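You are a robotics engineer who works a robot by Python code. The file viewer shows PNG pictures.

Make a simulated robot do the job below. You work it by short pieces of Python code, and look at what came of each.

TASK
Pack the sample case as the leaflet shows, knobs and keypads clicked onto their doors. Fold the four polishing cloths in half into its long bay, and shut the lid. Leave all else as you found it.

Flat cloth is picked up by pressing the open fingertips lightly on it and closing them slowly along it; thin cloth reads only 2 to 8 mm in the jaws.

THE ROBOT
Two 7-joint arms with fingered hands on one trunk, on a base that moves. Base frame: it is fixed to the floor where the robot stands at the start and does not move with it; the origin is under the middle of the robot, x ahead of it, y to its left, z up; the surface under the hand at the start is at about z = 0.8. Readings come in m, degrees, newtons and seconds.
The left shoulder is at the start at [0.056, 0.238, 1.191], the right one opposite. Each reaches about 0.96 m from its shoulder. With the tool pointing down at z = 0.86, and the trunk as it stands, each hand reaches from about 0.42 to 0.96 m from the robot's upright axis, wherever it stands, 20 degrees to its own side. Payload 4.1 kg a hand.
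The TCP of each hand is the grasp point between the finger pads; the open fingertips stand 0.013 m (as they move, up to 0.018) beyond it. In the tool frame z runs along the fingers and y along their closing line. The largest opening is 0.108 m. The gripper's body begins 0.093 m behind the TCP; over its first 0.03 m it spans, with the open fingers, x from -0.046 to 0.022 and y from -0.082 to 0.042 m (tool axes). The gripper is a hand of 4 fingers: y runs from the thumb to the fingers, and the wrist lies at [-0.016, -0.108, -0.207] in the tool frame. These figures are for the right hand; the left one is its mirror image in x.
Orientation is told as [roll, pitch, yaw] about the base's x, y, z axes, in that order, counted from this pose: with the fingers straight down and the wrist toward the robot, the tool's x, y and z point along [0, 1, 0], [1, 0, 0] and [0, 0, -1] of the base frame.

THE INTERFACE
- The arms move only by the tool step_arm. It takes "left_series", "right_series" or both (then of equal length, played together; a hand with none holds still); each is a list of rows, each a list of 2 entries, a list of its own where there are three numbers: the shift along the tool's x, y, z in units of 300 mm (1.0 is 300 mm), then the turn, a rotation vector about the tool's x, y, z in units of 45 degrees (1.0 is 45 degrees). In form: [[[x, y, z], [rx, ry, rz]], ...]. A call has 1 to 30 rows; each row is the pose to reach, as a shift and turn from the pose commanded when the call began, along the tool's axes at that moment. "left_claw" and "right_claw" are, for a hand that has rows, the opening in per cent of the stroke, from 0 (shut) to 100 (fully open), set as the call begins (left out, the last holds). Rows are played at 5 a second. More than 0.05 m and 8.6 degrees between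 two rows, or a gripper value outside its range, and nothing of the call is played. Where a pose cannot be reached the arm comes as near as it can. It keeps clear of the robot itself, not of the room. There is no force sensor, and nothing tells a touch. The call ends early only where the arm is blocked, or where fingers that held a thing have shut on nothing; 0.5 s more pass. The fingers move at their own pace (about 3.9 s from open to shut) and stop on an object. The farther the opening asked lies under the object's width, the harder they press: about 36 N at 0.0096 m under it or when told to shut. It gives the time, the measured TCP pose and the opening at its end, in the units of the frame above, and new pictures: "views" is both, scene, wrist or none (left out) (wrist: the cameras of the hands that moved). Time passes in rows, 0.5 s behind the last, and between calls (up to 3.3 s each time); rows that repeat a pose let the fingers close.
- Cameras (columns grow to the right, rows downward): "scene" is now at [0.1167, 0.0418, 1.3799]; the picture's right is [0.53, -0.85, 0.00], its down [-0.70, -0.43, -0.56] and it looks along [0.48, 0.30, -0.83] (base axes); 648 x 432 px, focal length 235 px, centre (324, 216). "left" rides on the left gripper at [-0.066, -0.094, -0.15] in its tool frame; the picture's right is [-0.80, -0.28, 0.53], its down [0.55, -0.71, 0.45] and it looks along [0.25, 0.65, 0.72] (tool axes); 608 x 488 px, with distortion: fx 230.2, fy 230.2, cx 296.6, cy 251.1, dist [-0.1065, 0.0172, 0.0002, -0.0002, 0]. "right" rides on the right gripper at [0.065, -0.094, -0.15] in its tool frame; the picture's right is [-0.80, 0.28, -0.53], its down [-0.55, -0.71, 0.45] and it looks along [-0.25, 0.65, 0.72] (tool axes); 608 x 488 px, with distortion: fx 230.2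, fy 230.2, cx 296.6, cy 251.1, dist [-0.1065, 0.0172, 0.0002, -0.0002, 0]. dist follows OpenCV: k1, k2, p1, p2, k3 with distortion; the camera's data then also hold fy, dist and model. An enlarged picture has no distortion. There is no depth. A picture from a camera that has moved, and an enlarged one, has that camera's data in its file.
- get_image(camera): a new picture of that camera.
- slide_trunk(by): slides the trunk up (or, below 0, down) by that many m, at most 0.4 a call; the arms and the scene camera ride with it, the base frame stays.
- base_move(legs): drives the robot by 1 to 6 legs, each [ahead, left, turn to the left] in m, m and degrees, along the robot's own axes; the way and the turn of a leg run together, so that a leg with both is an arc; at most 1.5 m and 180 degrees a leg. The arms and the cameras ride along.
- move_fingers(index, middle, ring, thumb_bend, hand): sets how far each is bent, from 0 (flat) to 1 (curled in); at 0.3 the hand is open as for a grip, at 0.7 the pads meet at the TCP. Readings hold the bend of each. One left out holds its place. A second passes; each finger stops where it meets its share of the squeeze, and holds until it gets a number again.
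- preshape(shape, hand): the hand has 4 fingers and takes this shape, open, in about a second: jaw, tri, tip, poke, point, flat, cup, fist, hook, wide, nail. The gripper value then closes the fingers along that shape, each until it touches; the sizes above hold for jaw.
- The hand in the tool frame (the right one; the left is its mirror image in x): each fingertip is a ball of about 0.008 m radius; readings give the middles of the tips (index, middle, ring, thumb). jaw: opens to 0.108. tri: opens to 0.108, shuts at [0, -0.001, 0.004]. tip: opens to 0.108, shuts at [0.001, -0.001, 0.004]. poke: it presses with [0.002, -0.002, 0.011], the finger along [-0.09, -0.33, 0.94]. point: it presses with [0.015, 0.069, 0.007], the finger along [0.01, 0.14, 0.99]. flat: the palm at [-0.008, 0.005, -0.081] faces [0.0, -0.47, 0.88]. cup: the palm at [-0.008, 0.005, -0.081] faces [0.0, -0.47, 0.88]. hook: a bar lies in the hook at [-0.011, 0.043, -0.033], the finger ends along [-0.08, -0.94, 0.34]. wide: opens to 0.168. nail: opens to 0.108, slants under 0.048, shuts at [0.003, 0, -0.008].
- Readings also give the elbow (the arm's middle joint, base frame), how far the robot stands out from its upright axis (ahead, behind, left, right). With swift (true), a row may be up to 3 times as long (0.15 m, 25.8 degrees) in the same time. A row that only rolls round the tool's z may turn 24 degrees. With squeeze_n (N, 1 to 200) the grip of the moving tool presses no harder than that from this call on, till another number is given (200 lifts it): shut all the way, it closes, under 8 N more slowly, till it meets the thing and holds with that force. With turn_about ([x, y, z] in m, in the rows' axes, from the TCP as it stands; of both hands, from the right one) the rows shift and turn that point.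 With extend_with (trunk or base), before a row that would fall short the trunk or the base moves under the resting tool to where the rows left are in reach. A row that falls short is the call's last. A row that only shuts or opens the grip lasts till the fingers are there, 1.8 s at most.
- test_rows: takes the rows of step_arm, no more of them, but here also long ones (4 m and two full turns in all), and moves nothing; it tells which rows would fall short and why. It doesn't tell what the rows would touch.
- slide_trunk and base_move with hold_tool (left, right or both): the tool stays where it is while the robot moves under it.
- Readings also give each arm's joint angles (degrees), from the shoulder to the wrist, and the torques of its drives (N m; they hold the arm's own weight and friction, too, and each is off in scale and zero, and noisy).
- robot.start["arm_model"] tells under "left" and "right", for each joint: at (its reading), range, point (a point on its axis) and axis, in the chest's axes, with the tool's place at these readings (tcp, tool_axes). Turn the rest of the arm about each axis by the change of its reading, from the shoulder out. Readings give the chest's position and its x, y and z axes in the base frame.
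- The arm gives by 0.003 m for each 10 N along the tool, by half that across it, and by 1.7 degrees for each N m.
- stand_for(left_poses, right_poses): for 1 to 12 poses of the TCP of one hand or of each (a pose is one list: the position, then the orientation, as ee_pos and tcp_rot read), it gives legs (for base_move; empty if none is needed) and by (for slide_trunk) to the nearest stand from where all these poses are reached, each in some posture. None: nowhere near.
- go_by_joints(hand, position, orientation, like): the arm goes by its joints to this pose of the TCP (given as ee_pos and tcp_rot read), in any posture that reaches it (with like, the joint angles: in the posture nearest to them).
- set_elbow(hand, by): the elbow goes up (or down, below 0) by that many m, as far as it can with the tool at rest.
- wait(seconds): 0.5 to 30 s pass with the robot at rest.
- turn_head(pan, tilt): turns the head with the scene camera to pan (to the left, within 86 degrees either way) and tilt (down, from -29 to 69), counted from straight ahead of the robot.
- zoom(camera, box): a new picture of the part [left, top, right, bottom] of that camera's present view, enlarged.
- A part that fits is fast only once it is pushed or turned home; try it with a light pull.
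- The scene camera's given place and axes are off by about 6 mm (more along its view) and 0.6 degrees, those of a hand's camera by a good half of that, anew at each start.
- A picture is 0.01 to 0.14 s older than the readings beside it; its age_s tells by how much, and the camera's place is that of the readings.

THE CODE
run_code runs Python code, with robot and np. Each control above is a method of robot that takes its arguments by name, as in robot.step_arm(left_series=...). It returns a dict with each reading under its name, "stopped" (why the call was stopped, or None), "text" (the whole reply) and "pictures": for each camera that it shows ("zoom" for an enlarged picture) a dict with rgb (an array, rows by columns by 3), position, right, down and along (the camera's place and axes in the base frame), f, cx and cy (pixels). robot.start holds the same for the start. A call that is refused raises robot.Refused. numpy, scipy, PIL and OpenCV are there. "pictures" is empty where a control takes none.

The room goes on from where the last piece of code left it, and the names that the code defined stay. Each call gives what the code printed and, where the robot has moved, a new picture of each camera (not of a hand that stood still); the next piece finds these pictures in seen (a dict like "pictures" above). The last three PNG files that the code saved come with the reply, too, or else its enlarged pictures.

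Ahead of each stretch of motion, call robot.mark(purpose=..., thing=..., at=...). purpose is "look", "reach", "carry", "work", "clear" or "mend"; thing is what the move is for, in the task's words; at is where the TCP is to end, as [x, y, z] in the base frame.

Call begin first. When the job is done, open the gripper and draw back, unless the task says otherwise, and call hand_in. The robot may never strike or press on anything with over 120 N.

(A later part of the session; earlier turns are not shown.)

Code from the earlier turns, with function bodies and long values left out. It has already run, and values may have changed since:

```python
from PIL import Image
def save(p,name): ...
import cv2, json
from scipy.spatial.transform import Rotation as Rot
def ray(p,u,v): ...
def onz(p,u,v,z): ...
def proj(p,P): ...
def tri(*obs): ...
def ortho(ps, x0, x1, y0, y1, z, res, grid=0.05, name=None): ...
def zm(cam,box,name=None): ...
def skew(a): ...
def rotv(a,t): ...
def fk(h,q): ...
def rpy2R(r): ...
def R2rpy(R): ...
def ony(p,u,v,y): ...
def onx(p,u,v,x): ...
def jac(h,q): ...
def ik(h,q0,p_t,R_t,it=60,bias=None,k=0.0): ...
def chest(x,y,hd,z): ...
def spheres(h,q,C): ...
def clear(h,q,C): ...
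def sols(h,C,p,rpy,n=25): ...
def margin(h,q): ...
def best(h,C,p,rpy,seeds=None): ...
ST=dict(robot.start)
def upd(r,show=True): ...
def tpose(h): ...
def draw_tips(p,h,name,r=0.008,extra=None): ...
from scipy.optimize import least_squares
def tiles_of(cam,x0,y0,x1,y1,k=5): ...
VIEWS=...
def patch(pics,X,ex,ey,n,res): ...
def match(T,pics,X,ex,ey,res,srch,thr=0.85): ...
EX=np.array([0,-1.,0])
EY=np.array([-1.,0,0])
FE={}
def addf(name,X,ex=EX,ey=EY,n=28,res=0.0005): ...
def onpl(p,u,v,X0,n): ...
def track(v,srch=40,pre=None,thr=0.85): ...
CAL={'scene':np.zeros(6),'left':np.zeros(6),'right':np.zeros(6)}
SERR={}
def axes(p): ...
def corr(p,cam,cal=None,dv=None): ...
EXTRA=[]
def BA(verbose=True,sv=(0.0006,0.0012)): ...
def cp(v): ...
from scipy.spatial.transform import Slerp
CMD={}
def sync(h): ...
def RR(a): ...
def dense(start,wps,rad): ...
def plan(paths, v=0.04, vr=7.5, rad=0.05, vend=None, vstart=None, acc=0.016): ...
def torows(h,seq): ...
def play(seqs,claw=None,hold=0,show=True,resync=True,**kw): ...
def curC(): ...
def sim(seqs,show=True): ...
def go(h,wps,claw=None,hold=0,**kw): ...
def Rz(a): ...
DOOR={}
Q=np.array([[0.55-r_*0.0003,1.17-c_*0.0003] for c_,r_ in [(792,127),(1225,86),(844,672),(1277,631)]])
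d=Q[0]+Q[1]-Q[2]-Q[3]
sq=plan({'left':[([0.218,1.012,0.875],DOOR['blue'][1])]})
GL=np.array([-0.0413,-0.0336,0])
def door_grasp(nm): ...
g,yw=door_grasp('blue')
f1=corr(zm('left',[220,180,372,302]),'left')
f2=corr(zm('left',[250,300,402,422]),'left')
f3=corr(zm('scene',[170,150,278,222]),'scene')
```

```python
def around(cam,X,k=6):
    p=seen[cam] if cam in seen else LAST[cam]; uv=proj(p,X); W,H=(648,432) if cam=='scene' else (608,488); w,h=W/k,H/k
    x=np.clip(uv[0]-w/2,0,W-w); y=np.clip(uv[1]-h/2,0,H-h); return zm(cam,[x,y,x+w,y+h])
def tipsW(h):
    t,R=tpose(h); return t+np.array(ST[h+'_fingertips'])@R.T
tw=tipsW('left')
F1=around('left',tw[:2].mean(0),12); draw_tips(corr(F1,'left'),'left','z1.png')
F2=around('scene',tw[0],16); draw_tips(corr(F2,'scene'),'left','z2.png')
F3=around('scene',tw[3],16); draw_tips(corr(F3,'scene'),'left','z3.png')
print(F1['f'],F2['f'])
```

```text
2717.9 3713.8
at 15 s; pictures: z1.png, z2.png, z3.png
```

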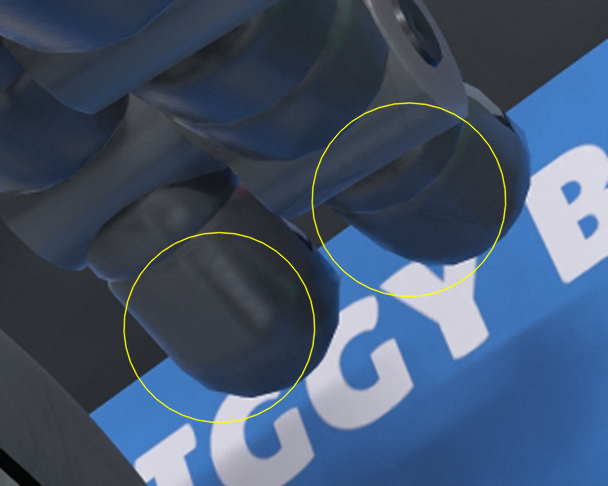

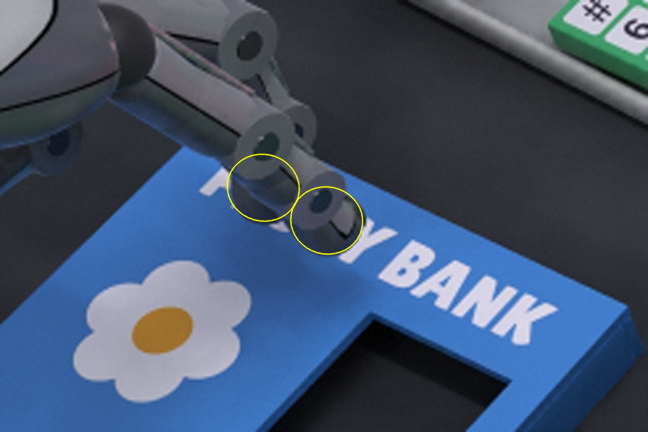

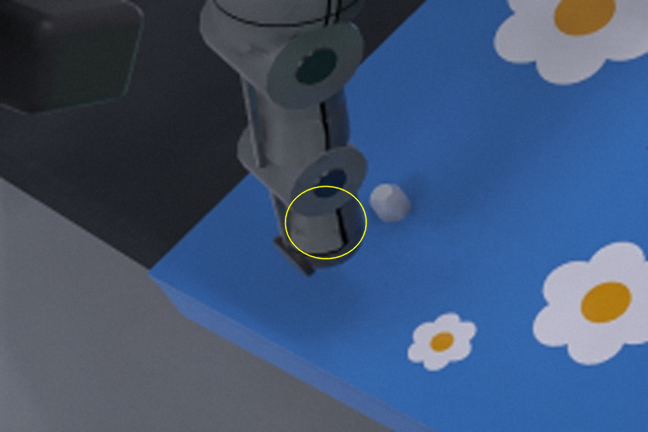

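```python
EXTRA[:]=[('l2',F1,(251,309),tw[1],0.0008),('l2',F1,(441,176),tw[0],0.0008),('s1',F2,(335,218),tw[0],0.001),('s1',F3,(324,228),tw[3],0.002)]
old={n:f['P'].copy() for n,f in FE.items() if 'P' in f}
BA()
for n in('door_b1','door_g1','door_p1','case_0','case_5','case_10','lid_0'): print(n,FE[n]['P'],np.round((FE[n]['P']-old[n])*1e3,1))
def fit2d(Ls,Ws):
    Ls=np.array(Ls);Ws=np.array(Ws); a_=Ls[:,:2]-Ls[:,:2].mean(0); b_=Ws[:,:2]-Ws[:,:2].mean(0)
    th=np.degrees(np.arctan2((a_[:,0]*b_[:,1]-a_[:,1]*b_[:,0]).sum(),(a_*b_).sum())); return Ws.mean(0)-Rz(th)@Ls.mean(0),th
def upd_doors():
    for nm,k in(('blue','b'),('green','g'),('pink','p')):
        fs=[FE['door_'+k+j] for j in('1','2','3','t1','t2')]; DOOR[nm]=fit2d([f['loc'] for f in fs],[f['P'] for f in fs])
upd_doors(); print(DOOR)
def label_centres(v='s1'):
    z=np.mean([FE['case_%d'%i]['P'][2] for i in range(11)]); im=ortho(cp(v),0.39,0.49,0.30,0.74,z,0.0002,grid=None); hsv=cv2.cvtColor(im,cv2.COLOR_RGB2HSV)
    n,lab,st,ce=cv2.connectedComponentsWithStats((hsv[...,1]>85).astype(np.uint8)); out=[]
    for i in np.argsort(-st[1:,4])[:3]+1:
        cs,_=cv2.findContours((lab==i).astype(np.uint8),cv2.RETR_EXTERNAL,cv2.CHAIN_APPROX_NONE); M=cv2.moments(max(cs,key=len)); out.append([0.49-M['m01']/M['m00']*0.0002,0.74-M['m10']/M['m00']*0.0002,z])
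    return np.array(sorted(out,key=lambda a:-a[1]))
LC=label_centres(); print(LC, 'yaw',np.degrees(np.arctan2(LC[2,0]-LC[0,0],LC[0,1]-LC[2,1])))
ortho(cp('s1'),0.32,0.57,0.27,0.77,LC[0,2]+0.010,0.0004,grid=0.02,name='o3.png');
```

```text
median err mm 0.05550285148708546 n 126 bad 0
scene [-3.4  2.1  6.7 -0.2  0.1  3.7] sd [1.5 1.8 2.2 2.1 1.7 1.8]
left [-2.9  0.5 -0.2  0.   3.1 -2.9] sd [0.6 0.7 1.8 1.9 1.8 1.6]
right [ 0. -0.  0. -0.  0.  0.] sd [2.  2.  3.5 3.5 3.5 3.5]
s0 [ 0.1 -0.  -0.1  0.2 -0.  -0.1]
l0 [ 0.2 -0.  -0.3 -0.6 -0.   0.6]
s1 [-0.2  0.1  0.  -0.1  0.1 -0. ]
l1 [-0.1 -0.   0.1 -0.1  0.3 -0.4]
l2 [-0.1 -0.2 -0.  -0.2  0.1 -0.4]
door_b1 [0.2833 1.0775 0.8222] [-0.   2.8 -0.6]
door_g1 [0.2692 0.8771 0.8223] [ 0.   2.8 -0.5]
door_p1 [0.4561 0.8947 0.8221] [ 0.   2.8 -0.6]
case_0 [0.4475 0.6825 0.809 ] [ 0.1  2.8 -0.6]
case_5 [0.437  0.3524 0.8092] [ 0.2  2.7 -0.5]
case_10 [0.2617 0.3905 0.8094] [ 0.2  2.6 -0.5]
lid_0 [0.6042 0.6779 0.9734] [ 0.2  2.9 -0.6]
{'green': (array([0.2463, 0.8482, 0.8223]), np.float64(-2.1736296011825007)), 'blue': (array([0.2614, 1.0479, 0.8222]), np.float64(1.1788874711024495)), 'pink': (array([0.4365, 0.8627, 0.822 ]), np.float64(5.47939312581599))}
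[[0.4408 0.6584 0.8092]
 [0.4402 0.5173 0.8092]
 [0.4396 0.3762 0.8092]] yaw -0.2309371293947347
at 15 s; pictures: o3.png
```

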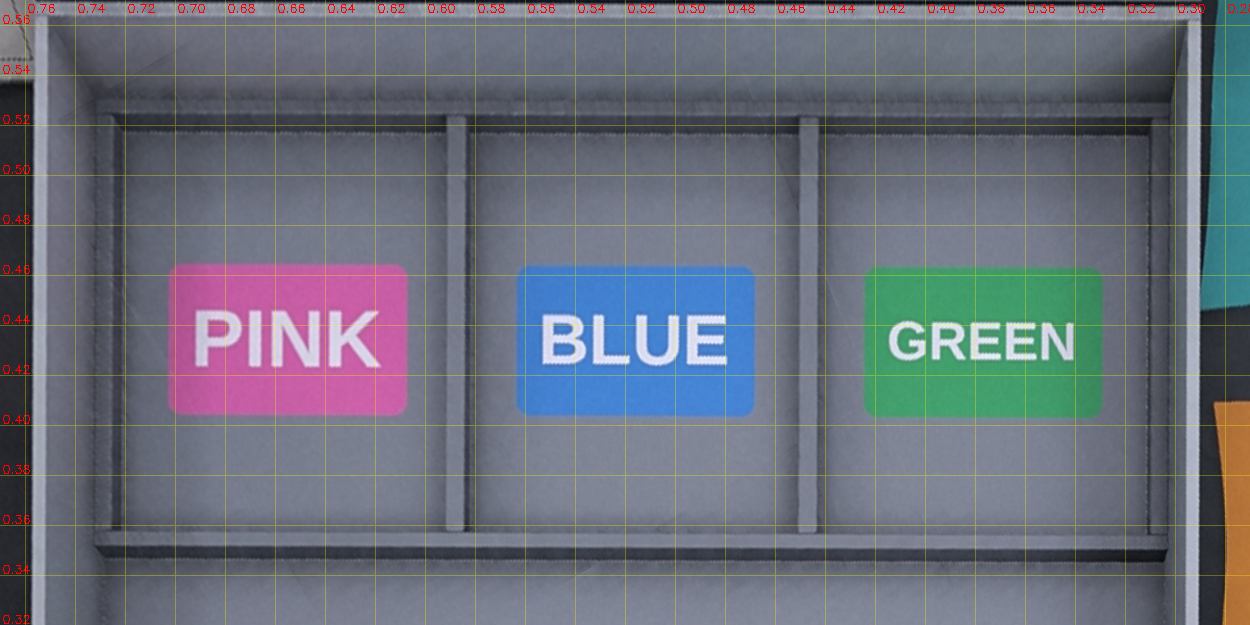

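```python
BAY={'pink':LC[0],'blue':LC[1],'green':LC[2]}; BYAW=-0.23
sync('left'); g,yw=door_grasp('blue')
robot.mark(purpose='reach',thing='blue door',at=[g[0],g[1],0.8235])
r=go('left',[([g[0],g[1],0.840],yw),([g[0],g[1],0.8235],yw)],v=0.01,rad=0.004)
r=play({'left':[CMD['left']]},claw=55,squeeze_n=15)
print(ST['left_fingertips'],ST['left_bend']); print(tipsW('left'))
```

```text
t16.4 N3 left [0.2218, 1.0131, 0.8289] [0.5, -1.0, 1.0] w 0.1009 dev mm [ 1.  -0.4  5.4] [ 0.5 -1.  -0.2] q [-18.  30.  30. 100.  51. -63. -26.] elb [-0.162, 0.815, 1.031] out [0.78, 0.29, 0.7, 0.62] cz 1.3454
STOPPED stopped in row 1 (left hand): the held thing left the tool; the commanded pose is now the measured one
t19.3 N1 left [0.2234, 1.0137, 0.8305] [0.3, -0.7, 1.0] w 0.0681 dev mm [0. 0. 0.] [0. 0. 0.] q [-18.  30.  30. 101.  50. -64. -26.] elb [-0.161, 0.817, 1.032] out [0.78, 0.29, 0.7, 0.62] cz 1.345
[[-0.0092, 0.041, 0.005], [0.0087, 0.0386, 0.0037], [0.0271, -0.0067, -0.06], [0.0049, -0.045, 0.0032]] [0.45, 0.47, 0.95, 0.44]
[[0.2646 1.0052 0.826 ]
 [0.2619 1.0231 0.8273]
 [0.2155 1.0404 0.8906]
 [0.1784 1.0178 0.8268]]
at 19 s; pictures: scene, left
```

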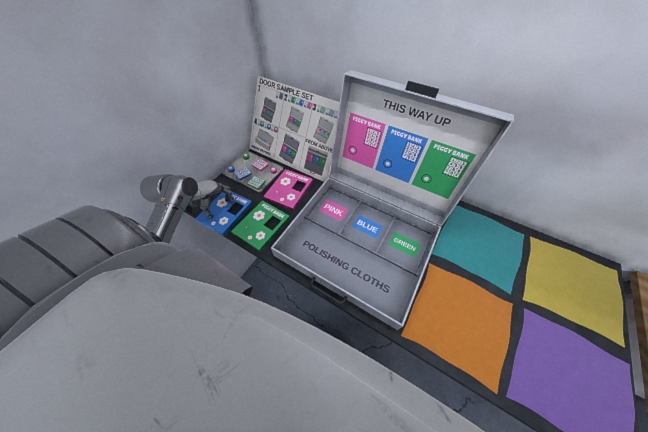

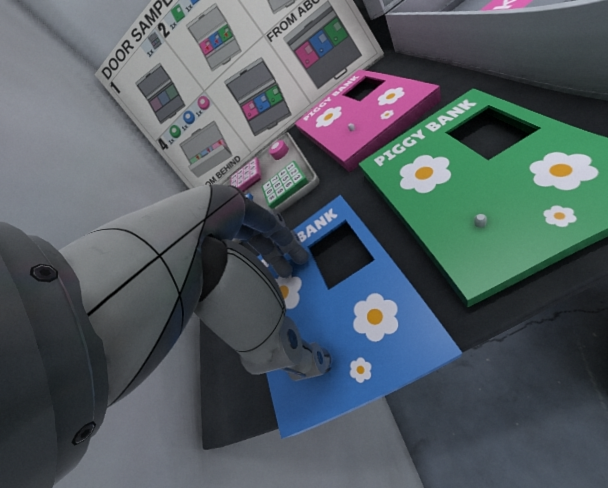

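```python
tw=tipsW('left')
f1=corr(zm('left',[240,185,392,307]),'left'); draw_tips(f1,'left','z1.png')
f2=corr(zm('left',[250,300,402,422]),'left'); draw_tips(f2,'left','z2.png')
f3=corr(around('scene',tw[[0,3]].mean(0),10),'scene'); draw_tips(f3,'left','z3.png')
VIEWS['l3']=dict(cam='left',stand=1,pics=tiles_of('left',150,0,608,420,k=3))
print(track('l3',pre=('door','tray')))
for n,f in FE.items():
    if 'l3' in f['obs']:
        p,uv=f['obs']['l3']; print(n,np.round((onz(corr(p,'left'),*uv,f['P'][2])-f['P'])*1e3,1))
print(ST['left_joint torques'])
```

```text
6
door_p1 [ 0.7 -0.5  0. ]
door_p2 [ 0.7 -0.7  0. ]
door_p3 [ 0.5 -0.6  0. ]
door_gt1 [ 0.3 -0.6  0. ]
door_pt1 [ 0.9 -0.5  0. ]
door_pt2 [ 1.1 -0.7  0. ]
[1.63, 15.25, 5.36, 7.92, -0.6, 0.74, 0.05]
at 19 s; pictures: z1.png, z2.png, z3.png
```

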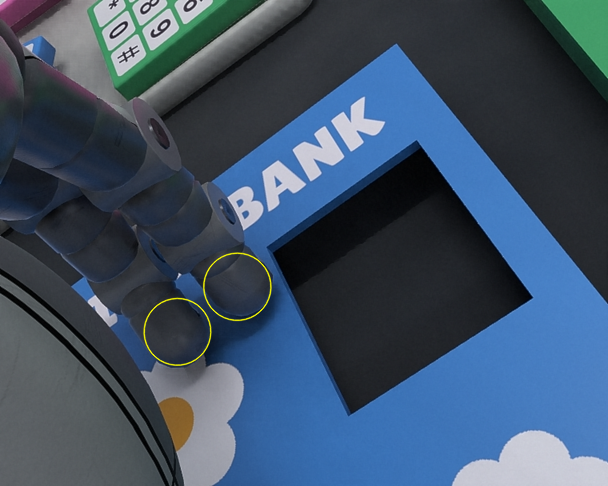

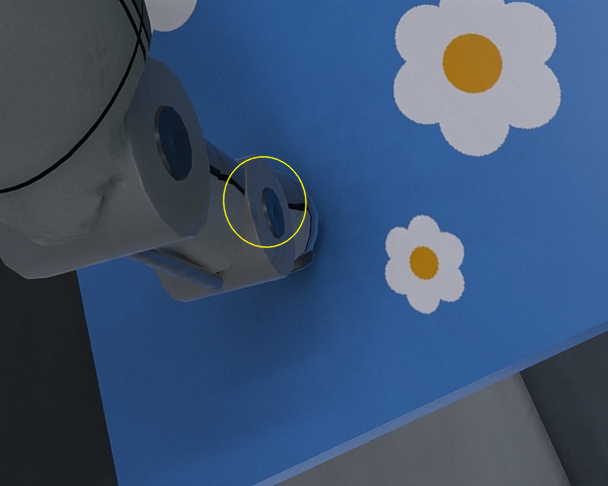

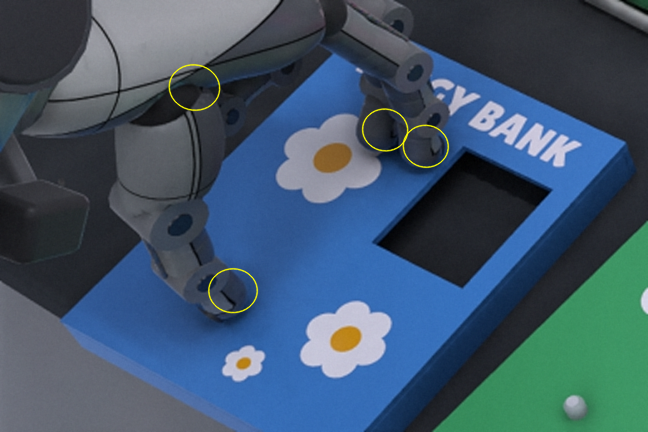

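```python
def mkobj(pics,c_,R_,locs,n=30,res=0.0004):
    o=[]
    for l in locs:
        l=np.array(list(l)+[0.]*(3-len(l))); T,p=patch(pics,c_+R_@l,R_@EX,R_@EY,n,res)
        if T is not None: o.append((l,T,res))
    return o
DL=[(0.022,0.029),(0.036,0.029),(0.008,0.029),(-0.038,-0.033),(-0.064,-0.009),(0.066,0.04),(0.066,0.015),(0.066,-0.015),(0.066,-0.04)]
OBJ={nm:mkobj(cp('s1'),DOOR[nm][0],Rz(DOOR[nm][1]),DL,n=34) for nm in DOOR}
def shots(cam,Xs,k=4):
    # enlarged, corrected pictures that cover the points Xs
    p=robot.get_image(camera=cam)['pictures'][cam]; uv=proj(corr(p,cam),np.array(Xs)); W,H=(648,432) if cam=='scene' else (608,488)
    lo=np.clip(uv.min(0),0,[W-W/k,H-H/k]); hi=np.clip(uv.max(0),0,[W,H]); ex_=np.maximum(0,np.array([W/k,H/k])-(hi-lo)); lo=np.maximum(lo-ex_/2,0)
    ps=[p]+tiles_of(cam,lo[0],lo[1],hi[0],hi[1],k)
    if cam!='scene': ps+=tiles_of(cam,lo[0],lo[1],hi[0],hi[1],2)
    return [corr(q,cam) for q in sorted(ps,key=lambda q:q['f'])]
def box(c_,R_,a_,b_): return [c_+R_@np.array([i*a_,j*b_,0]) for i in(-1,1) for j in(-1,1)]
def locate(obj,c_,R_,views,dof=3,srch=(60,14,8),thr=0.8,verbose=True):
    c_=np.array(c_,float)
    for s_ in srch:
        ob=[]
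        for vi,pics in enumerate(views):
            for fi,(l,T,res) in enumerate(obj):
                m=match(T,pics,c_+R_@l,R_@EX,R_@EY,res,s_,thr if s_<20 else thr-0.1)
                if m: ob.append((l,*ray(m[0],*m[1]),vi,fi))
        if len(ob)<2: print('locate: too few',len(ob)); return None
        def pose(x): return c_+x[:3],Rot.from_rotvec(x[3:]).as_matrix()@R_
        sg=np.array([.1,.1,1e-5,1e-4,1e-4,1]) if dof==3 else (np.array([.1,.1,.1,1e-4,1e-4,1]) if dof==4 else np.array([.1,.1,.02,.15,.15,1]))
        def rs_(x):
            c2,R2=pose(x); return np.r_[np.concatenate([np.cross(d,c2+R2@l-o) for l,o,d,_,_ in ob])/0.0004,x/sg]
        x=np.zeros(6)
        for fs in(25,5,1.5): x=least_squares(rs_,x,loss='cauchy',f_scale=fs,x_scale=[.001]*3+[.01]*3).x
        e=np.linalg.norm(rs_(x)[:-6].reshape(-1,3),axis=1)*0.4; c_,R_=pose(x)
    if verbose: print('located',c_,np.round(Rot.from_matrix(R_).as_euler('xyz',degrees=True),2),[(o[3],o[4],round(float(ee),1)) for o,ee in zip(ob,e)])
    return c_,R_
def yawof(R_): return np.degrees(np.arctan2(R_[1,0],R_[0,0]))
c0=DOOR['blue'][0]+[-0.03,-0.035,0]
vs=[shots('left',box(c0,np.eye(3),0.11,0.09)),shots('scene',box(c0,np.eye(3),0.11,0.09),6)]
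o_=locate(OBJ['blue'],c0,Rz(1.2),vs,dof=4)
o2=locate(OBJ['blue'],c0,Rz(1.2),[cp('l2')],dof=3)
ortho(vs[0],0.12,0.36,0.76,1.13,0.8222,0.0004,grid=0.02,name='o1.png');
```

```text
located [0.2221 1.0043 0.8229] [0.   0.   2.55] [(0, 3, 0.2), (0, 4, 0.2), (0, 7, 0.3), (0, 8, 0.3), (1, 2, 0.1), (1, 3, 0.1), (1, 4, 0.1), (1, 7, 0.2), (1, 8, 0.1)]
located [0.2221 1.0048 0.8222] [0.   0.   2.57] [(0, 3, 0.0), (0, 4, 0.1), (0, 7, 0.1), (0, 8, 0.0)]
at 19 s; pictures: o1.png
```

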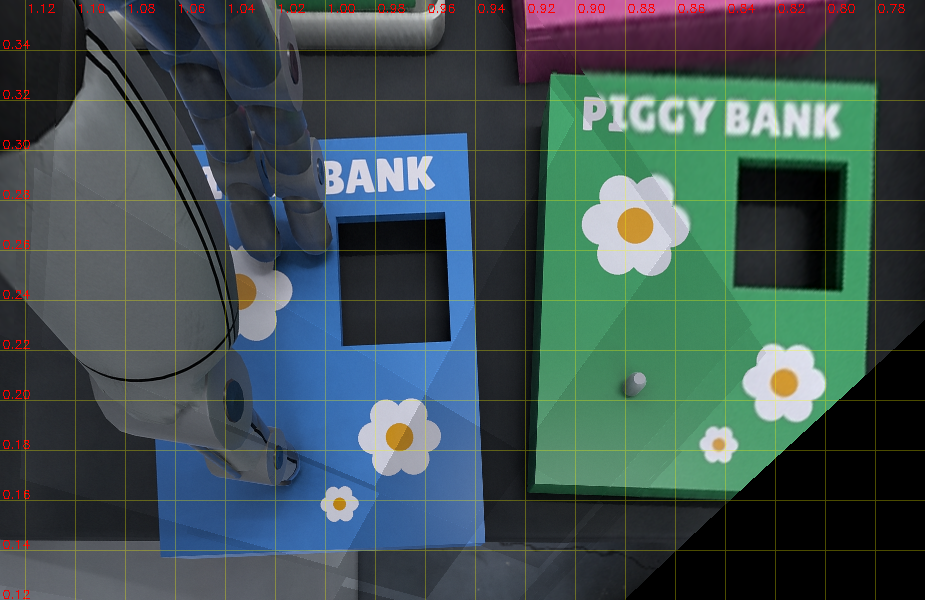

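```python
import inspect
ZPRI=[('door_g1',0.8188,0.0008)]
def BA(verbose=True,sv=(0.0006,0.0012)):
    names=[n for n,f in FE.items() if len(f['obs'])>1]; vs=list(VIEWS); cams=['scene','left','right']; ob=[]
    for i,n in enumerate(names):
        for v,(p,uv) in FE[n]['obs'].items():
            o,d=ray(p,*uv); A=axes(p); ob.append((i,vs.index(v),o,A,A.T@d))
    I,V,O,A,D=[np.array([o[k] for o in ob]) for k in range(5)]
    Cm=np.array([cams.index(VIEWS[vs[v]]['cam']) for v in V]); nv=len(vs); w=np.ones(len(I))
    def rays(x):
        cal=x[:18].reshape(3,6); dv=x[18:].reshape(nv,6)
        return O+np.einsum('nij,nj->ni',A,cal[Cm,:3])+dv[V,:3],Rot.from_rotvec(dv[V,3:]).apply(np.einsum('nij,nj->ni',A,Rot.from_rotvec(cal[Cm,3:]).apply(D)))
    def pts(o,d):
        M=np.eye(3)-d[:,:,None]*d[:,None,:]; AA=np.zeros((len(names),3,3)); bb=np.zeros((len(names),3))
        np.add.at(AA,I,M*w[:,None,None]); np.add.at(bb,I,np.einsum('nij,nj->ni',M,o)*w[:,None]); X=np.linalg.solve(AA+1e-9*np.eye(3),bb[...,None])[...,0]
        return X,np.einsum('nij,nj->ni',M,X[I]-o)
    sig=np.r_[[.0035,.0035,.006,.006,.006,.006],[.0025,.0025,.004,.0035,.0035,.0035]*2,np.tile([sv[0]]*3+[sv[1]]*3,nv)]
    def res(x):
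        X,e=pts(*rays(x)); out=[(e*np.sqrt(w)[:,None]).ravel()/0.0004,x/sig,[(X[names.index(n),2]-z)/s for n,z,s in ZPRI]]
        for v,p,uv,Xk,s in EXTRA:
            o,d=ray(corr(p,None,x[:18].reshape(3,6)[cams.index(VIEWS[v]['cam'])],x[18:].reshape(nv,6)[vs.index(v)] if VIEWS[v]['cam']=='scene' else None),*uv); out.append(np.cross(d,Xk-o)/s)
        return np.concatenate(out)
    x=np.zeros(18+6*nv)
    for it in range(4):
        s=least_squares(res,x,x_scale=sig); x=s.x; X,e=pts(*rays(x)); en=np.linalg.norm(e,axis=1); w=1/(1+(en/0.0006)**2)**(1 if it<2 else 2)
    for i,cn in enumerate(cams): CAL[cn]=x[6*i:6*i+6]
    for i,v in enumerate(vs): SERR[v]=x[18+6*i:24+6*i]
    for i,n in enumerate(names): FE[n]['P']=X[i]; FE[n]['err']=en[I==i].max()
    sd=np.sqrt(np.diag(np.linalg.inv(s.jac.T@s.jac)))
    if verbose:
        print('median err mm',round(np.median(en)*1e3,2),'n',len(en),'bad',(en>0.001).sum())
        for i,cn in enumerate(cams): print(cn,np.round(CAL[cn]*1e3,1),'sd',np.round(sd[6*i:6*i+6]*1e3,1))
        print('last view',vs[-1],np.round(SERR[vs[-1]]*1e3,1))
old={n:f['P'].copy() for n,f in FE.items() if 'P' in f}
BA(); sh=FE['door_g1']['P']-old['door_g1']; print('shift',sh)
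upd_doors(); LC=label_centres(); BAY={'pink':LC[0],'blue':LC[1],'green':LC[2]}; print(LC)
ZD=DOOR['green'][0][2]; print('door top',ZD)
o2=locate(OBJ['blue'],np.array([0.2221+sh[0],1.0048+sh[1],ZD]),Rz(2.57),[cp('l2')],dof=3,srch=(14,8))
DOOR['blue']=(o2[0],yawof(o2[1])); g,yw=door_grasp('blue'); print(g,yw)
sync('left'); p0=CMD['left'][0]
robot.mark(purpose='mend',thing='blue door',at=[g[0],g[1],0.842])
r=go('left',[(p0+[-0.002,-0.002,0.018],1.5),([g[0],g[1],0.846],yw),([g[0],g[1],0.841],yw)],claw=94,v=0.015,rad=0.01,hold=1)
def relocate(nm,dof=3,srch=(30,10),cams=('left','scene')):
    c_,y_=DOOR[nm]; vs=[shots(cm,box(c_,Rz(y_),0.10,0.08),4 if cm!='scene' else 6) for cm in cams]
    o=locate(OBJ[nm],c_,Rz(y_),vs,dof=dof,srch=srch)
    if o: DOOR[nm]=(o[0],yawof(o[1]))
    return vs
vs=relocate('blue'); print(door_grasp('blue'),ST['left_fingertips'])
ortho(vs[0],0.12,0.36,0.90,1.13,ZD,0.0004,grid=0.02,name='o1.png');
```

```text
median err mm 0.06 n 132 bad 0
scene [-3.2  1.7  9.9 -0.5 -0.2  3.8] sd [1.4 1.7 1.7 2.1 1.7 1.7]
left [-3.1  0.9  3.1 -0.4  3.2 -2.7] sd [0.6 0.6 1.2 1.8 1.7 1.6]
right [-0.  0.  0. -0.  0. -0.] sd [2.5 2.5 4.  3.5 3.5 3.5]
last view l3 [-0.1  0.3 -0.3  0.3  0.4  0.2]
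shift [ 0.0017  0.0013 -0.0026]
[[0.4425 0.6596 0.8065]
 [0.442  0.5185 0.8065]
 [0.4414 0.3774 0.8065]]
door top 0.8196574392550489
located [0.2239 1.0061 0.8197] [0.   0.   2.56] [(0, 3, 0.0), (0, 4, 0.1), (0, 7, 0.1), (0, 8, 0.1)]
[0.1841 0.9707 0.8197] 2.560511752818746
t21.1 N7 left [0.1841, 0.9705, 0.8401] [0.3, 0.0, 2.7] w 0.1043 dev mm [ 0.  -0.2 -0.9] [0.3 0.  0.1] q [-24.  25.  30. 112.  46. -65. -20.] elb [-0.207, 0.784, 1.028] out [0.78, 0.29, 0.66, 0.62] cz 1.3452
located [0.2242 1.0058 0.8197] [ 0.   -0.    2.65] [(0, 3, 0.5), (1, 3, 0.2), (1, 4, 0.2), (1, 6, 0.2), (1, 7, 0.1), (1, 8, 0.1)]
(array([0.1845, 0.9703, 0.8197]), np.float64(2.64683533947359)) [[-0.0099, 0.0585, 0.0051], [0.009, 0.0583, 0.0042], [0.0271, -0.0067, -0.06], [0.0073, -0.0575, 0.0034]]
at 21 s; pictures: scene, left, o1.png
```

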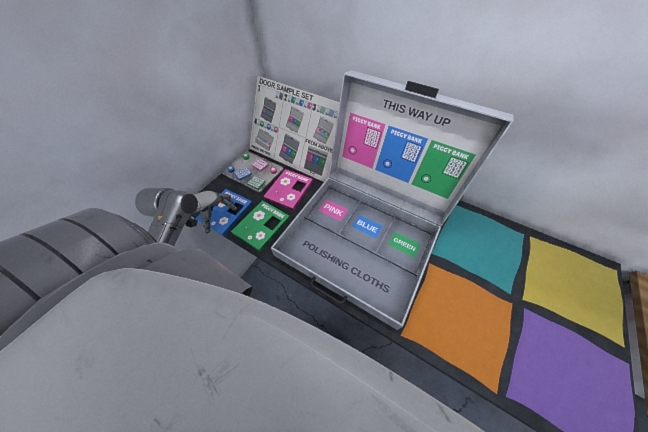

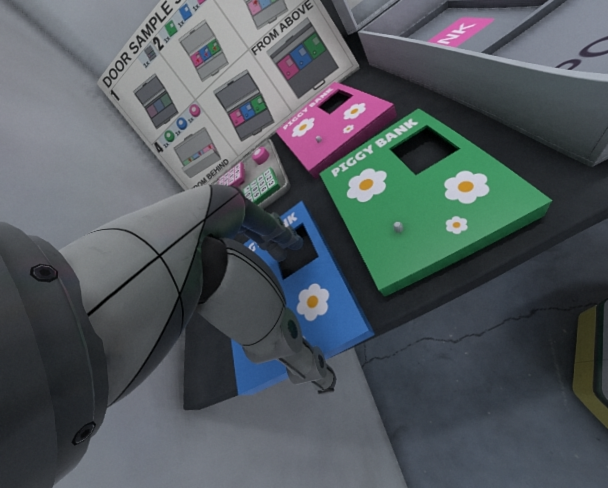

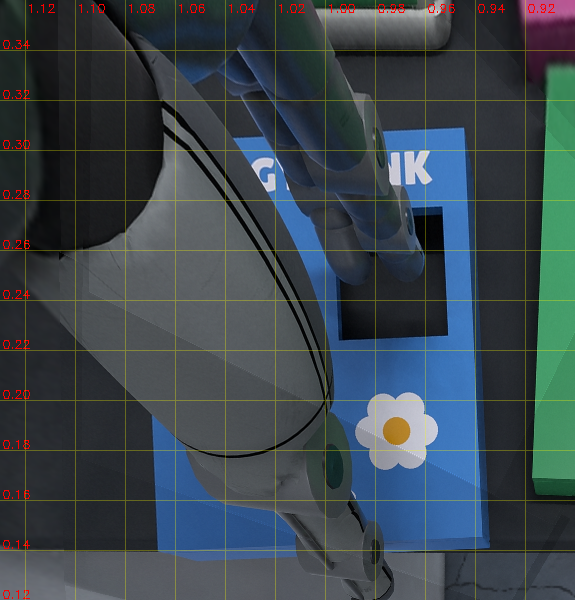

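```python
g,yw=door_grasp('blue'); sync('left')
robot.mark(purpose='reach',thing='blue door',at=[g[0],g[1],0.819])
r=go('left',[([g[0],g[1],0.819],yw)],v=0.01)
if abs(ST['left_ee_pos'][2]-0.819)<0.0025:
    r=play({'left':[CMD['left']]},claw=50,squeeze_n=15)
    print(ST['left_fingertips'],ST['left_bend']); print(tipsW('left'))
f1=corr(zm('left',[230,185,382,307]),'left'); draw_tips(f1,'left','z1.png')
f3=corr(around('scene',tipsW('left')[[0,3]].mean(0),10),'scene'); draw_tips(f3,'left','z3.png')
```

```text
t21.9 N3 left [0.1844, 0.9701, 0.8191] [-0.2, -0.2, 2.7] w 0.1043 dev mm [-0.1 -0.2  0.1] [-0.2 -0.2  0.1] q [-24.  24.  29. 109.  46. -63. -22.] elb [-0.204, 0.78, 1.024] out [0.78, 0.29, 0.66, 0.62] cz 1.3452
t23.4 N1 left [0.184, 0.9705, 0.8186] [-0.2, -0.1, 2.7] w 0.0715 dev mm [-0.5  0.2 -0.4] [-0.2 -0.1  0.1] q [-24.  24.  29. 109.  46. -63. -22.] elb [-0.204, 0.78, 1.025] out [0.78, 0.29, 0.66, 0.62] cz 1.3452
[[-0.0087, 0.0461, 0.0044], [0.0085, 0.0384, 0.0043], [0.0262, -0.0071, -0.0654], [0.0037, -0.0426, 0.003]] [0.41, 0.47, 0.98, 0.44]
[[0.2305 0.964  0.8143]
 [0.222  0.9808 0.8143]
 [0.1755 0.9966 0.8839]
 [0.1413 0.9722 0.8155]]
at 23 s; pictures: scene, left, z1.png, z3.png
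```

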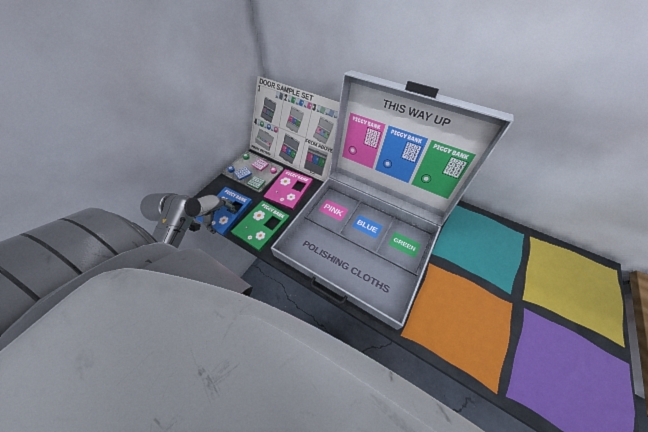

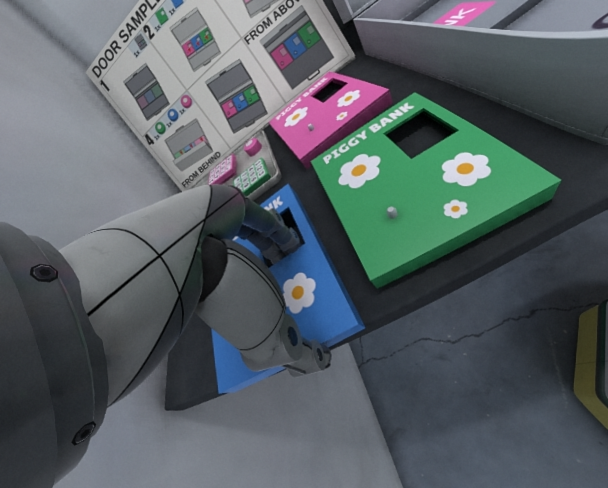

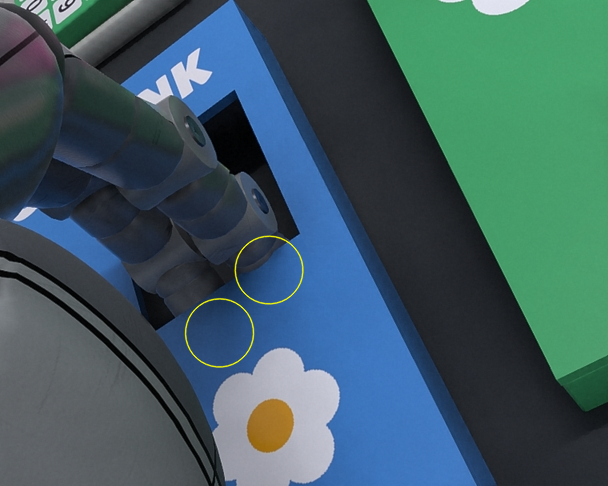

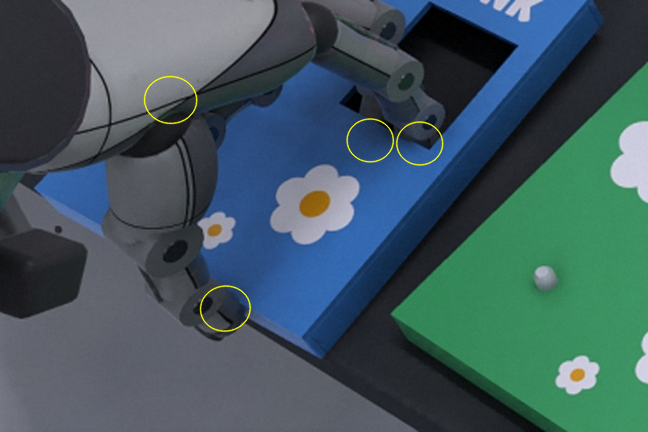

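```python
c_,y_=DOOR['blue']; vs=[shots(cm,box(c_,Rz(y_),0.10,0.08),4 if cm!='scene' else 6) for cm in ('left','scene')]
o=locate(OBJ['blue'],c_,Rz(y_),vs,dof=6,srch=(30,14,8))
def draw_door(p,c_,R_,name=None):
    im=np.ascontiguousarray(np.asarray(p['rgb']).astype(np.uint8)).copy()
    for (x0,x1,y0,y1,z) in[(-.082,.082,-.065,.065,0),(-.0006,.0506,-.0548,-.0113,0),(-.082,.082,-.065,.065,-0.018)]:
        Q=np.array([[x0,y0,z],[x1,y0,z],[x1,y1,z],[x0,y1,z]]); uv=proj(p,c_+Q@R_.T); cv2.polylines(im,[(uv*16).astype(np.int32)],True,(255,255,0) if z==0 else (255,0,0),1,cv2.LINE_AA,4)
    if name: Image.fromarray(im).save(name)
    return im
f1=corr(zm('left',[170,170,410,410]),'left'); draw_door(f1,*o,'z1.png')
f3=corr(around('scene',c_,8),'scene'); draw_door(f3,*o,'z3.png');
```

```text
located [0.2252 1.005  0.8255] [-0.03 -4.39  2.01] [(0, 3, 0.5), (1, 3, 0.2), (1, 4, 0.4), (1, 5, 0.0), (1, 6, 0.0), (1, 7, 0.1), (1, 8, 0.1)]
at 23 s; pictures: z1.png, z3.png
```

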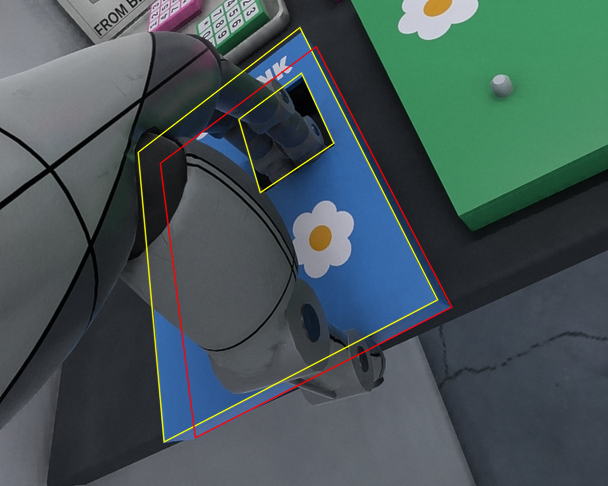

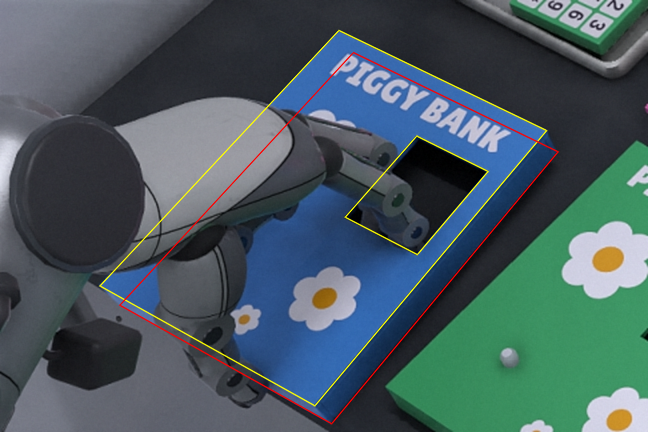

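```python
def inhand(o,h='left'):
    t,R=tpose(h); return R.T@(o[0]-t),R.T@o[1]
def fromhand(rel,h='left',pose=None):
    t,R=pose or tpose(h); return t+R@rel[0],R@rel[1]
rel=inhand(o)
def remeasure(nm,rel,srch=(40,14,8),name=True):
    c_,R_=fromhand(rel); vs=[shots(cm,box(c_,R_,0.10,0.08),4 if cm!='scene' else 6) for cm in ('left','scene')]
    o=locate(OBJ[nm],c_,R_,vs,dof=6,srch=srch)
    if o is None: o=(c_,R_)
    if name:
        draw_door(corr(zm('left',[170,170,410,410]),'left'),*o,'z1.png'); draw_door(corr(around('scene',c_,6),'scene'),*o,'z3.png')
    return o,inhand(o),vs
robot.mark(purpose='carry',thing='blue door',at=[0.40,0.485,0.83])
p0,Rr=CMD['left']
r=go('left',[(p0+[0.002,0,0.028],Rr)],v=0.01)
o,rel,vs=remeasure('blue',rel); print(ST['left_fingertips'])
```

```text
t24.5 N3 left [0.1856, 0.9709, 0.8471] [-0.2, -0.1, 2.7] w 0.0657 dev mm [-0.9  0.6  0.1] [-0.2 -0.1  0.1] q [-24.  25.  30. 112.  47. -66. -20.] elb [-0.205, 0.786, 1.029] out [0.78, 0.29, 0.66, 0.62] cz 1.3453
located [0.2283 1.0031 0.8622] [-0.33 -8.94  0.63] [(0, 3, 0.3), (0, 8, 0.1), (1, 3, 0.2), (1, 4, 0.2), (1, 5, 0.1), (1, 6, 0.0), (1, 7, 0.0), (1, 8, 0.1)]
[[-0.0104, 0.0437, 0.0034], [0.0083, 0.0369, 0.0035], [0.0275, -0.0053, -0.0701], [0.0037, -0.0426, 0.003]]
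at 25 s; pictures: scene, left, z1.png, z3.png
```

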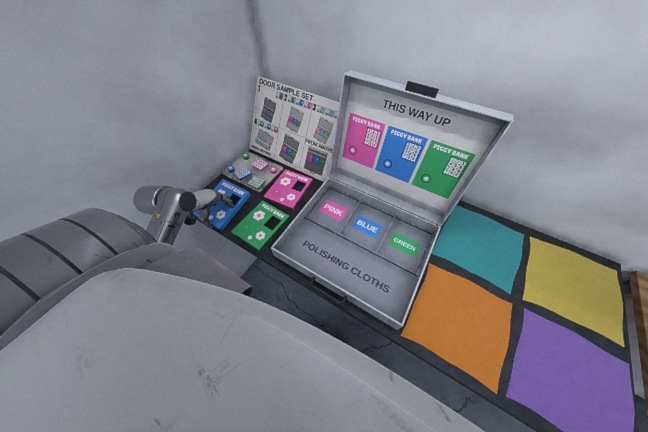

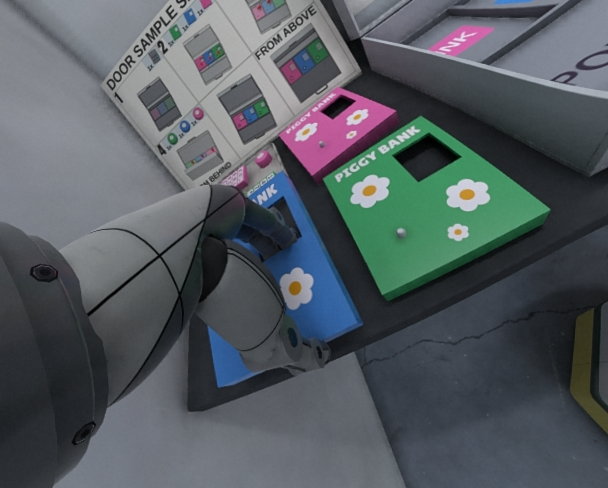

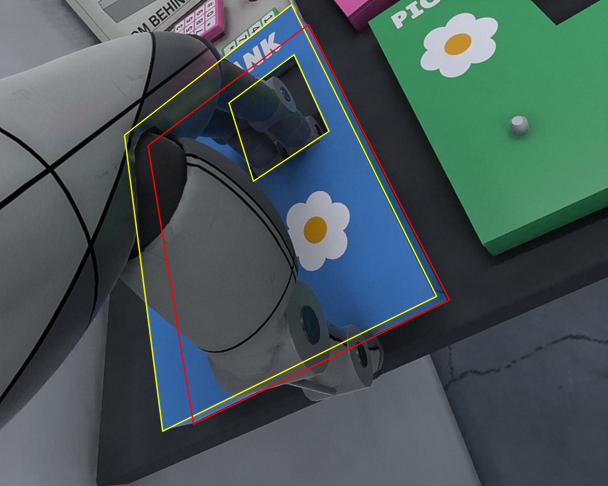

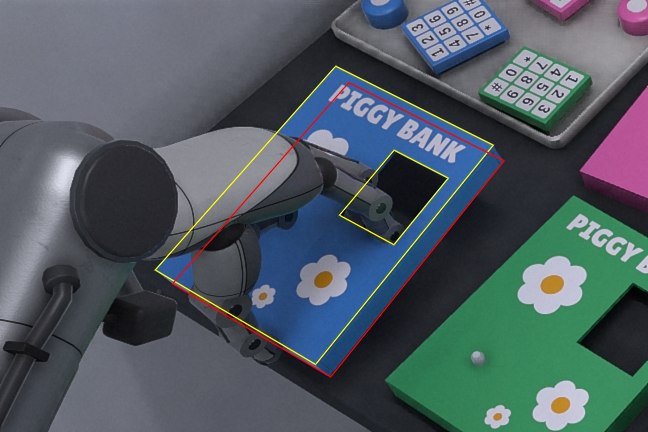

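```python
def Ry(a): return Rot.from_euler('y',a,degrees=True).as_matrix()
def door_target(nm,rel,hz,pitch=-4,dx=0):
    Rd=Rz(BYAW)@Ry(pitch); edge=BAY[nm]+Rz(BYAW)@np.array([-0.082+dx,0,hz]); c_=edge-Rd@np.array([-0.082,0,-0.018])
    Rt=Rd@rel[1].T; return c_-Rt@rel[0],Rt
pt,Rt=door_target('blue',rel,0.024); print(pt,R2rpy(Rt))
sync('left'); p0,Rr=CMD['left']
sq=plan({'left':[([p0[0]+0.04,p0[1]-0.03,0.915],Rr),([pt[0]-0.015,pt[1]+0.04,0.915],Rt),([pt[0]-0.002,pt[1],0.89],Rt,0.02),(pt,Rt,0.012)]},v=0.035,acc=0.01); sim(sq)
```

```text
[0.3963 0.487  0.8427] [0.3092 4.8245 1.8994]
sim left N 23 q end [  5.  -4. -23. 103. -16. -80.  25.] clear wall/lid/z/body [0.153 0.136 0.032 0.014] margin 13 err 0.0002
every row is in reach
left fingertips at the last pose, as now bent (base frame): [[0.44, 0.477, 0.835], [0.432, 0.496, 0.836], [0.397, 0.513, 0.914], [0.354, 0.489, 0.844]]
at 25 s; pictures: scene
```

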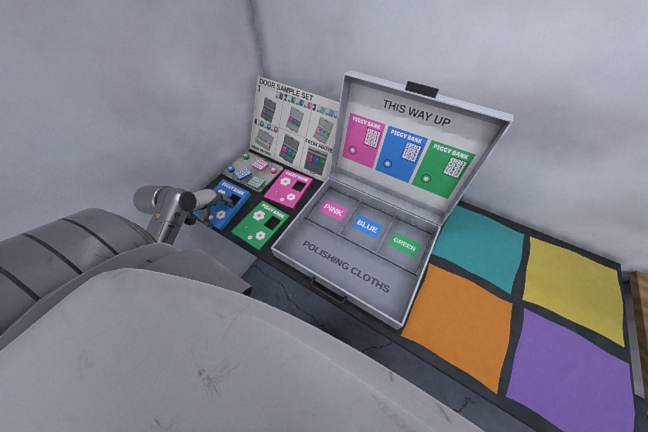

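```python
r=play(sq)
o,rel,vs=remeasure('blue',rel); print(ST['left_fingertips'])
print('near bottom edge',o[0]+o[1]@np.array([-0.082,0,-0.018]),'bay',BAY['blue'])
def case_check(vs):
    for pics,cn in zip(vs,('left','scene')):
        out=[]
        for n,f in FE.items():
            if n.startswith('case'):
                m=match(f['T'],pics,f['P'],f['ex'],f['ey'],f['res'],20)
                if m: out.append((onz(m[0],*m[1],f['P'][2])-f['P'])[:2]*1e3)
        print(cn,'case shift mm',np.round(out,1).tolist())
cb=box(np.array([0.36,0.52,0.807]),np.eye(3),0.13,0.2)
case_check([shots('left',cb,3),shots('scene',cb,5)])
```

```text
t30.4 N23 left [0.3964, 0.4861, 0.8427] [0.0, 4.9, 1.9] w 0.0648 dev mm [ 0.1 -0.9  0. ] [-0.3  0.1  0. ] q [ 10.  13. -38. 106.  -6. -82.  45.] elb [0.025, 0.676, 0.979] out [0.78, 0.29, 0.38, 0.62] cz 1.3455
located [0.4428 0.5183 0.8511] [-0.7  -5.   -0.66] [(0, 3, 0.0), (0, 8, 0.2), (1, 8, 0.2)]
[[-0.0104, 0.0437, 0.0034], [0.0089, 0.0381, 0.0042], [0.0275, -0.0053, -0.0701], [0.0037, -0.0426, 0.003]]
near bottom edge [0.3627 0.519  0.8261] bay [0.442  0.5185 0.8065]
left case shift mm [[0.1, -1.1], [0.1, -1.3]]
scene case shift mm [[0.3, 0.0], [0.3, -0.1], [0.3, -0.0], [0.4, 0.0], [0.3, -0.1], [0.4, 0.0]]
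at 30 s; pictures: scene, left, z1.png, z3.png
```

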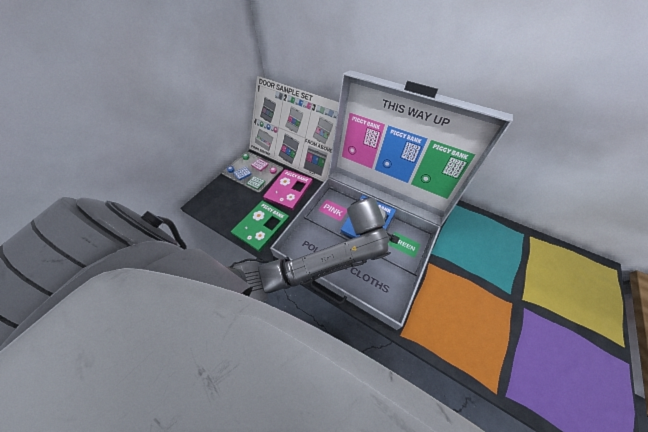

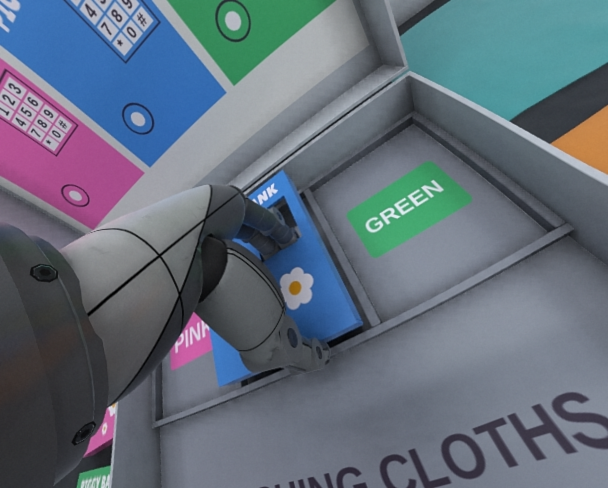

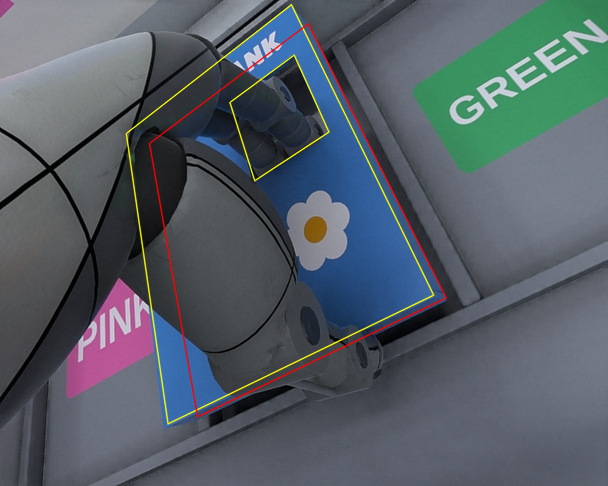

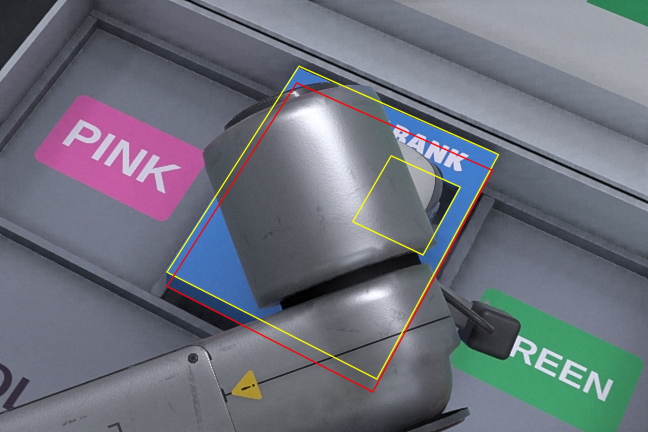

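```python
rel=(rpy2R([-0.2,-0.1,2.7]).T@(np.array([0.2283,1.0031,0.8622])-[0.1856,0.9709,0.8471]),rpy2R([-0.2,-0.1,2.7]).T@Rot.from_euler('xyz',[-0.33,-8.94,0.63],degrees=True).as_matrix())
def draw_bay(im,p,nm):
    Q=np.array([[-.0835,-.0668,.01],[.0835,-.0668,.01],[.0835,.0668,.01],[-.0835,.0668,.01]]); uv=proj(p,BAY[nm]+Q@Rz(BYAW).T); cv2.polylines(im,[(uv*16).astype(np.int32)],True,(0,255,255),1,cv2.LINE_AA,4); return im
def overlay(nm,o):
    for cam,bx,fn in(('left',[200,255,400,415],'z1.png'),('left',[220,150,380,278],'z2.png')):
        p=corr(zm(cam,bx),cam); Image.fromarray(draw_bay(draw_door(p,*o),p,nm)).save(fn)
    p=corr(around('scene',o[0],8),'scene'); Image.fromarray(draw_bay(draw_door(p,*o),p,nm)).save('z3.png')
o=fromhand(rel); overlay('blue',o); print(o[0]+o[1]@np.array([-0.082,0,-0.018]),Rot.from_matrix(o[1]).as_euler('xyz',degrees=True))
```

```text
[0.3601 0.5178 0.8304] [-0.3112 -3.936  -0.1805]
at 30 s; pictures: z1.png, z2.png, z3.png
```

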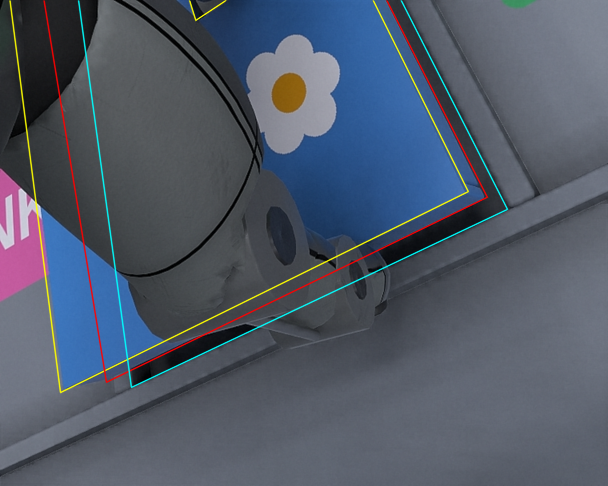

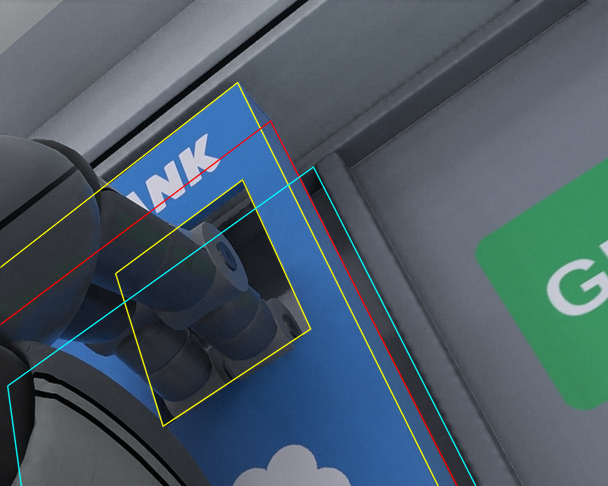

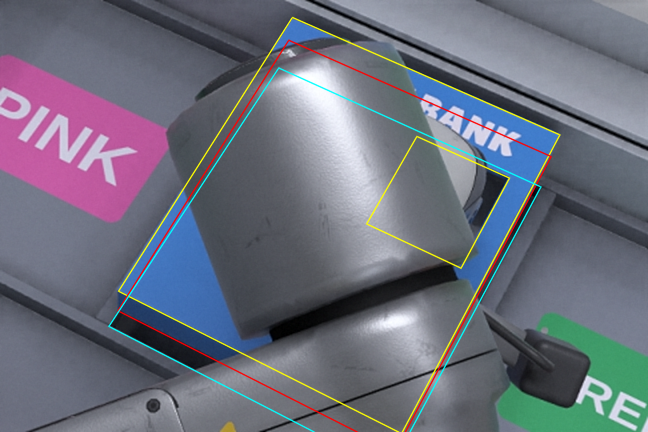

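```python
p0,Rr=CMD['left']
robot.mark(purpose='carry',thing='blue door',at=list(p0+[0,0,-0.018]))
r=go('left',[(p0+[0.0002,0,-0.018],Rr)],v=0.006)
r=play({'left':[CMD['left']]},claw=92)
print(ST['left_fingertips'])
def seat_check(nm):
    c_=BAY[nm]+[0,0,0.018]; R_=Rz(BYAW); vs=[shots(cm,box(c_,R_,0.10,0.08),4 if cm!='scene' else 6) for cm in ('left','scene')]
    o=locate(OBJ[nm],c_,R_,vs,dof=6,srch=(30,14,8)); overlay(nm,(c_,R_)); return o
o=seat_check('blue')
```

```text
t31.7 N4 left [0.3968, 0.4864, 0.8252] [0.0, 4.9, 1.9] w 0.0646 dev mm [ 0.3 -0.6  0.5] [-0.3  0.1  0. ] q [ 10.  13. -38. 103.  -7. -79.  45.] elb [0.021, 0.675, 0.977] out [0.78, 0.29, 0.37, 0.62] cz 1.3455
t33.4 N1 left [0.3968, 0.4864, 0.8255] [0.0, 4.8, 1.9] w 0.1002 dev mm [ 0.3 -0.6  0.8] [-0.3 -0.   0. ] q [ 10.  13. -38. 103.  -7. -79.  45.] elb [0.021, 0.676, 0.977] out [0.78, 0.29, 0.37, 0.62] cz 1.3455
[[-0.0102, 0.0584, 0.0038], [0.0094, 0.058, 0.0046], [0.027, -0.0072, -0.0606], [0.0059, -0.0584, 0.0026]]
located [0.4405 0.5175 0.8249] [-0.06 -0.2  -0.41] [(0, 3, 0.0), (0, 8, 0.0)]
at 33 s; pictures: scene, left, z1.png, z2.png, z3.png
```

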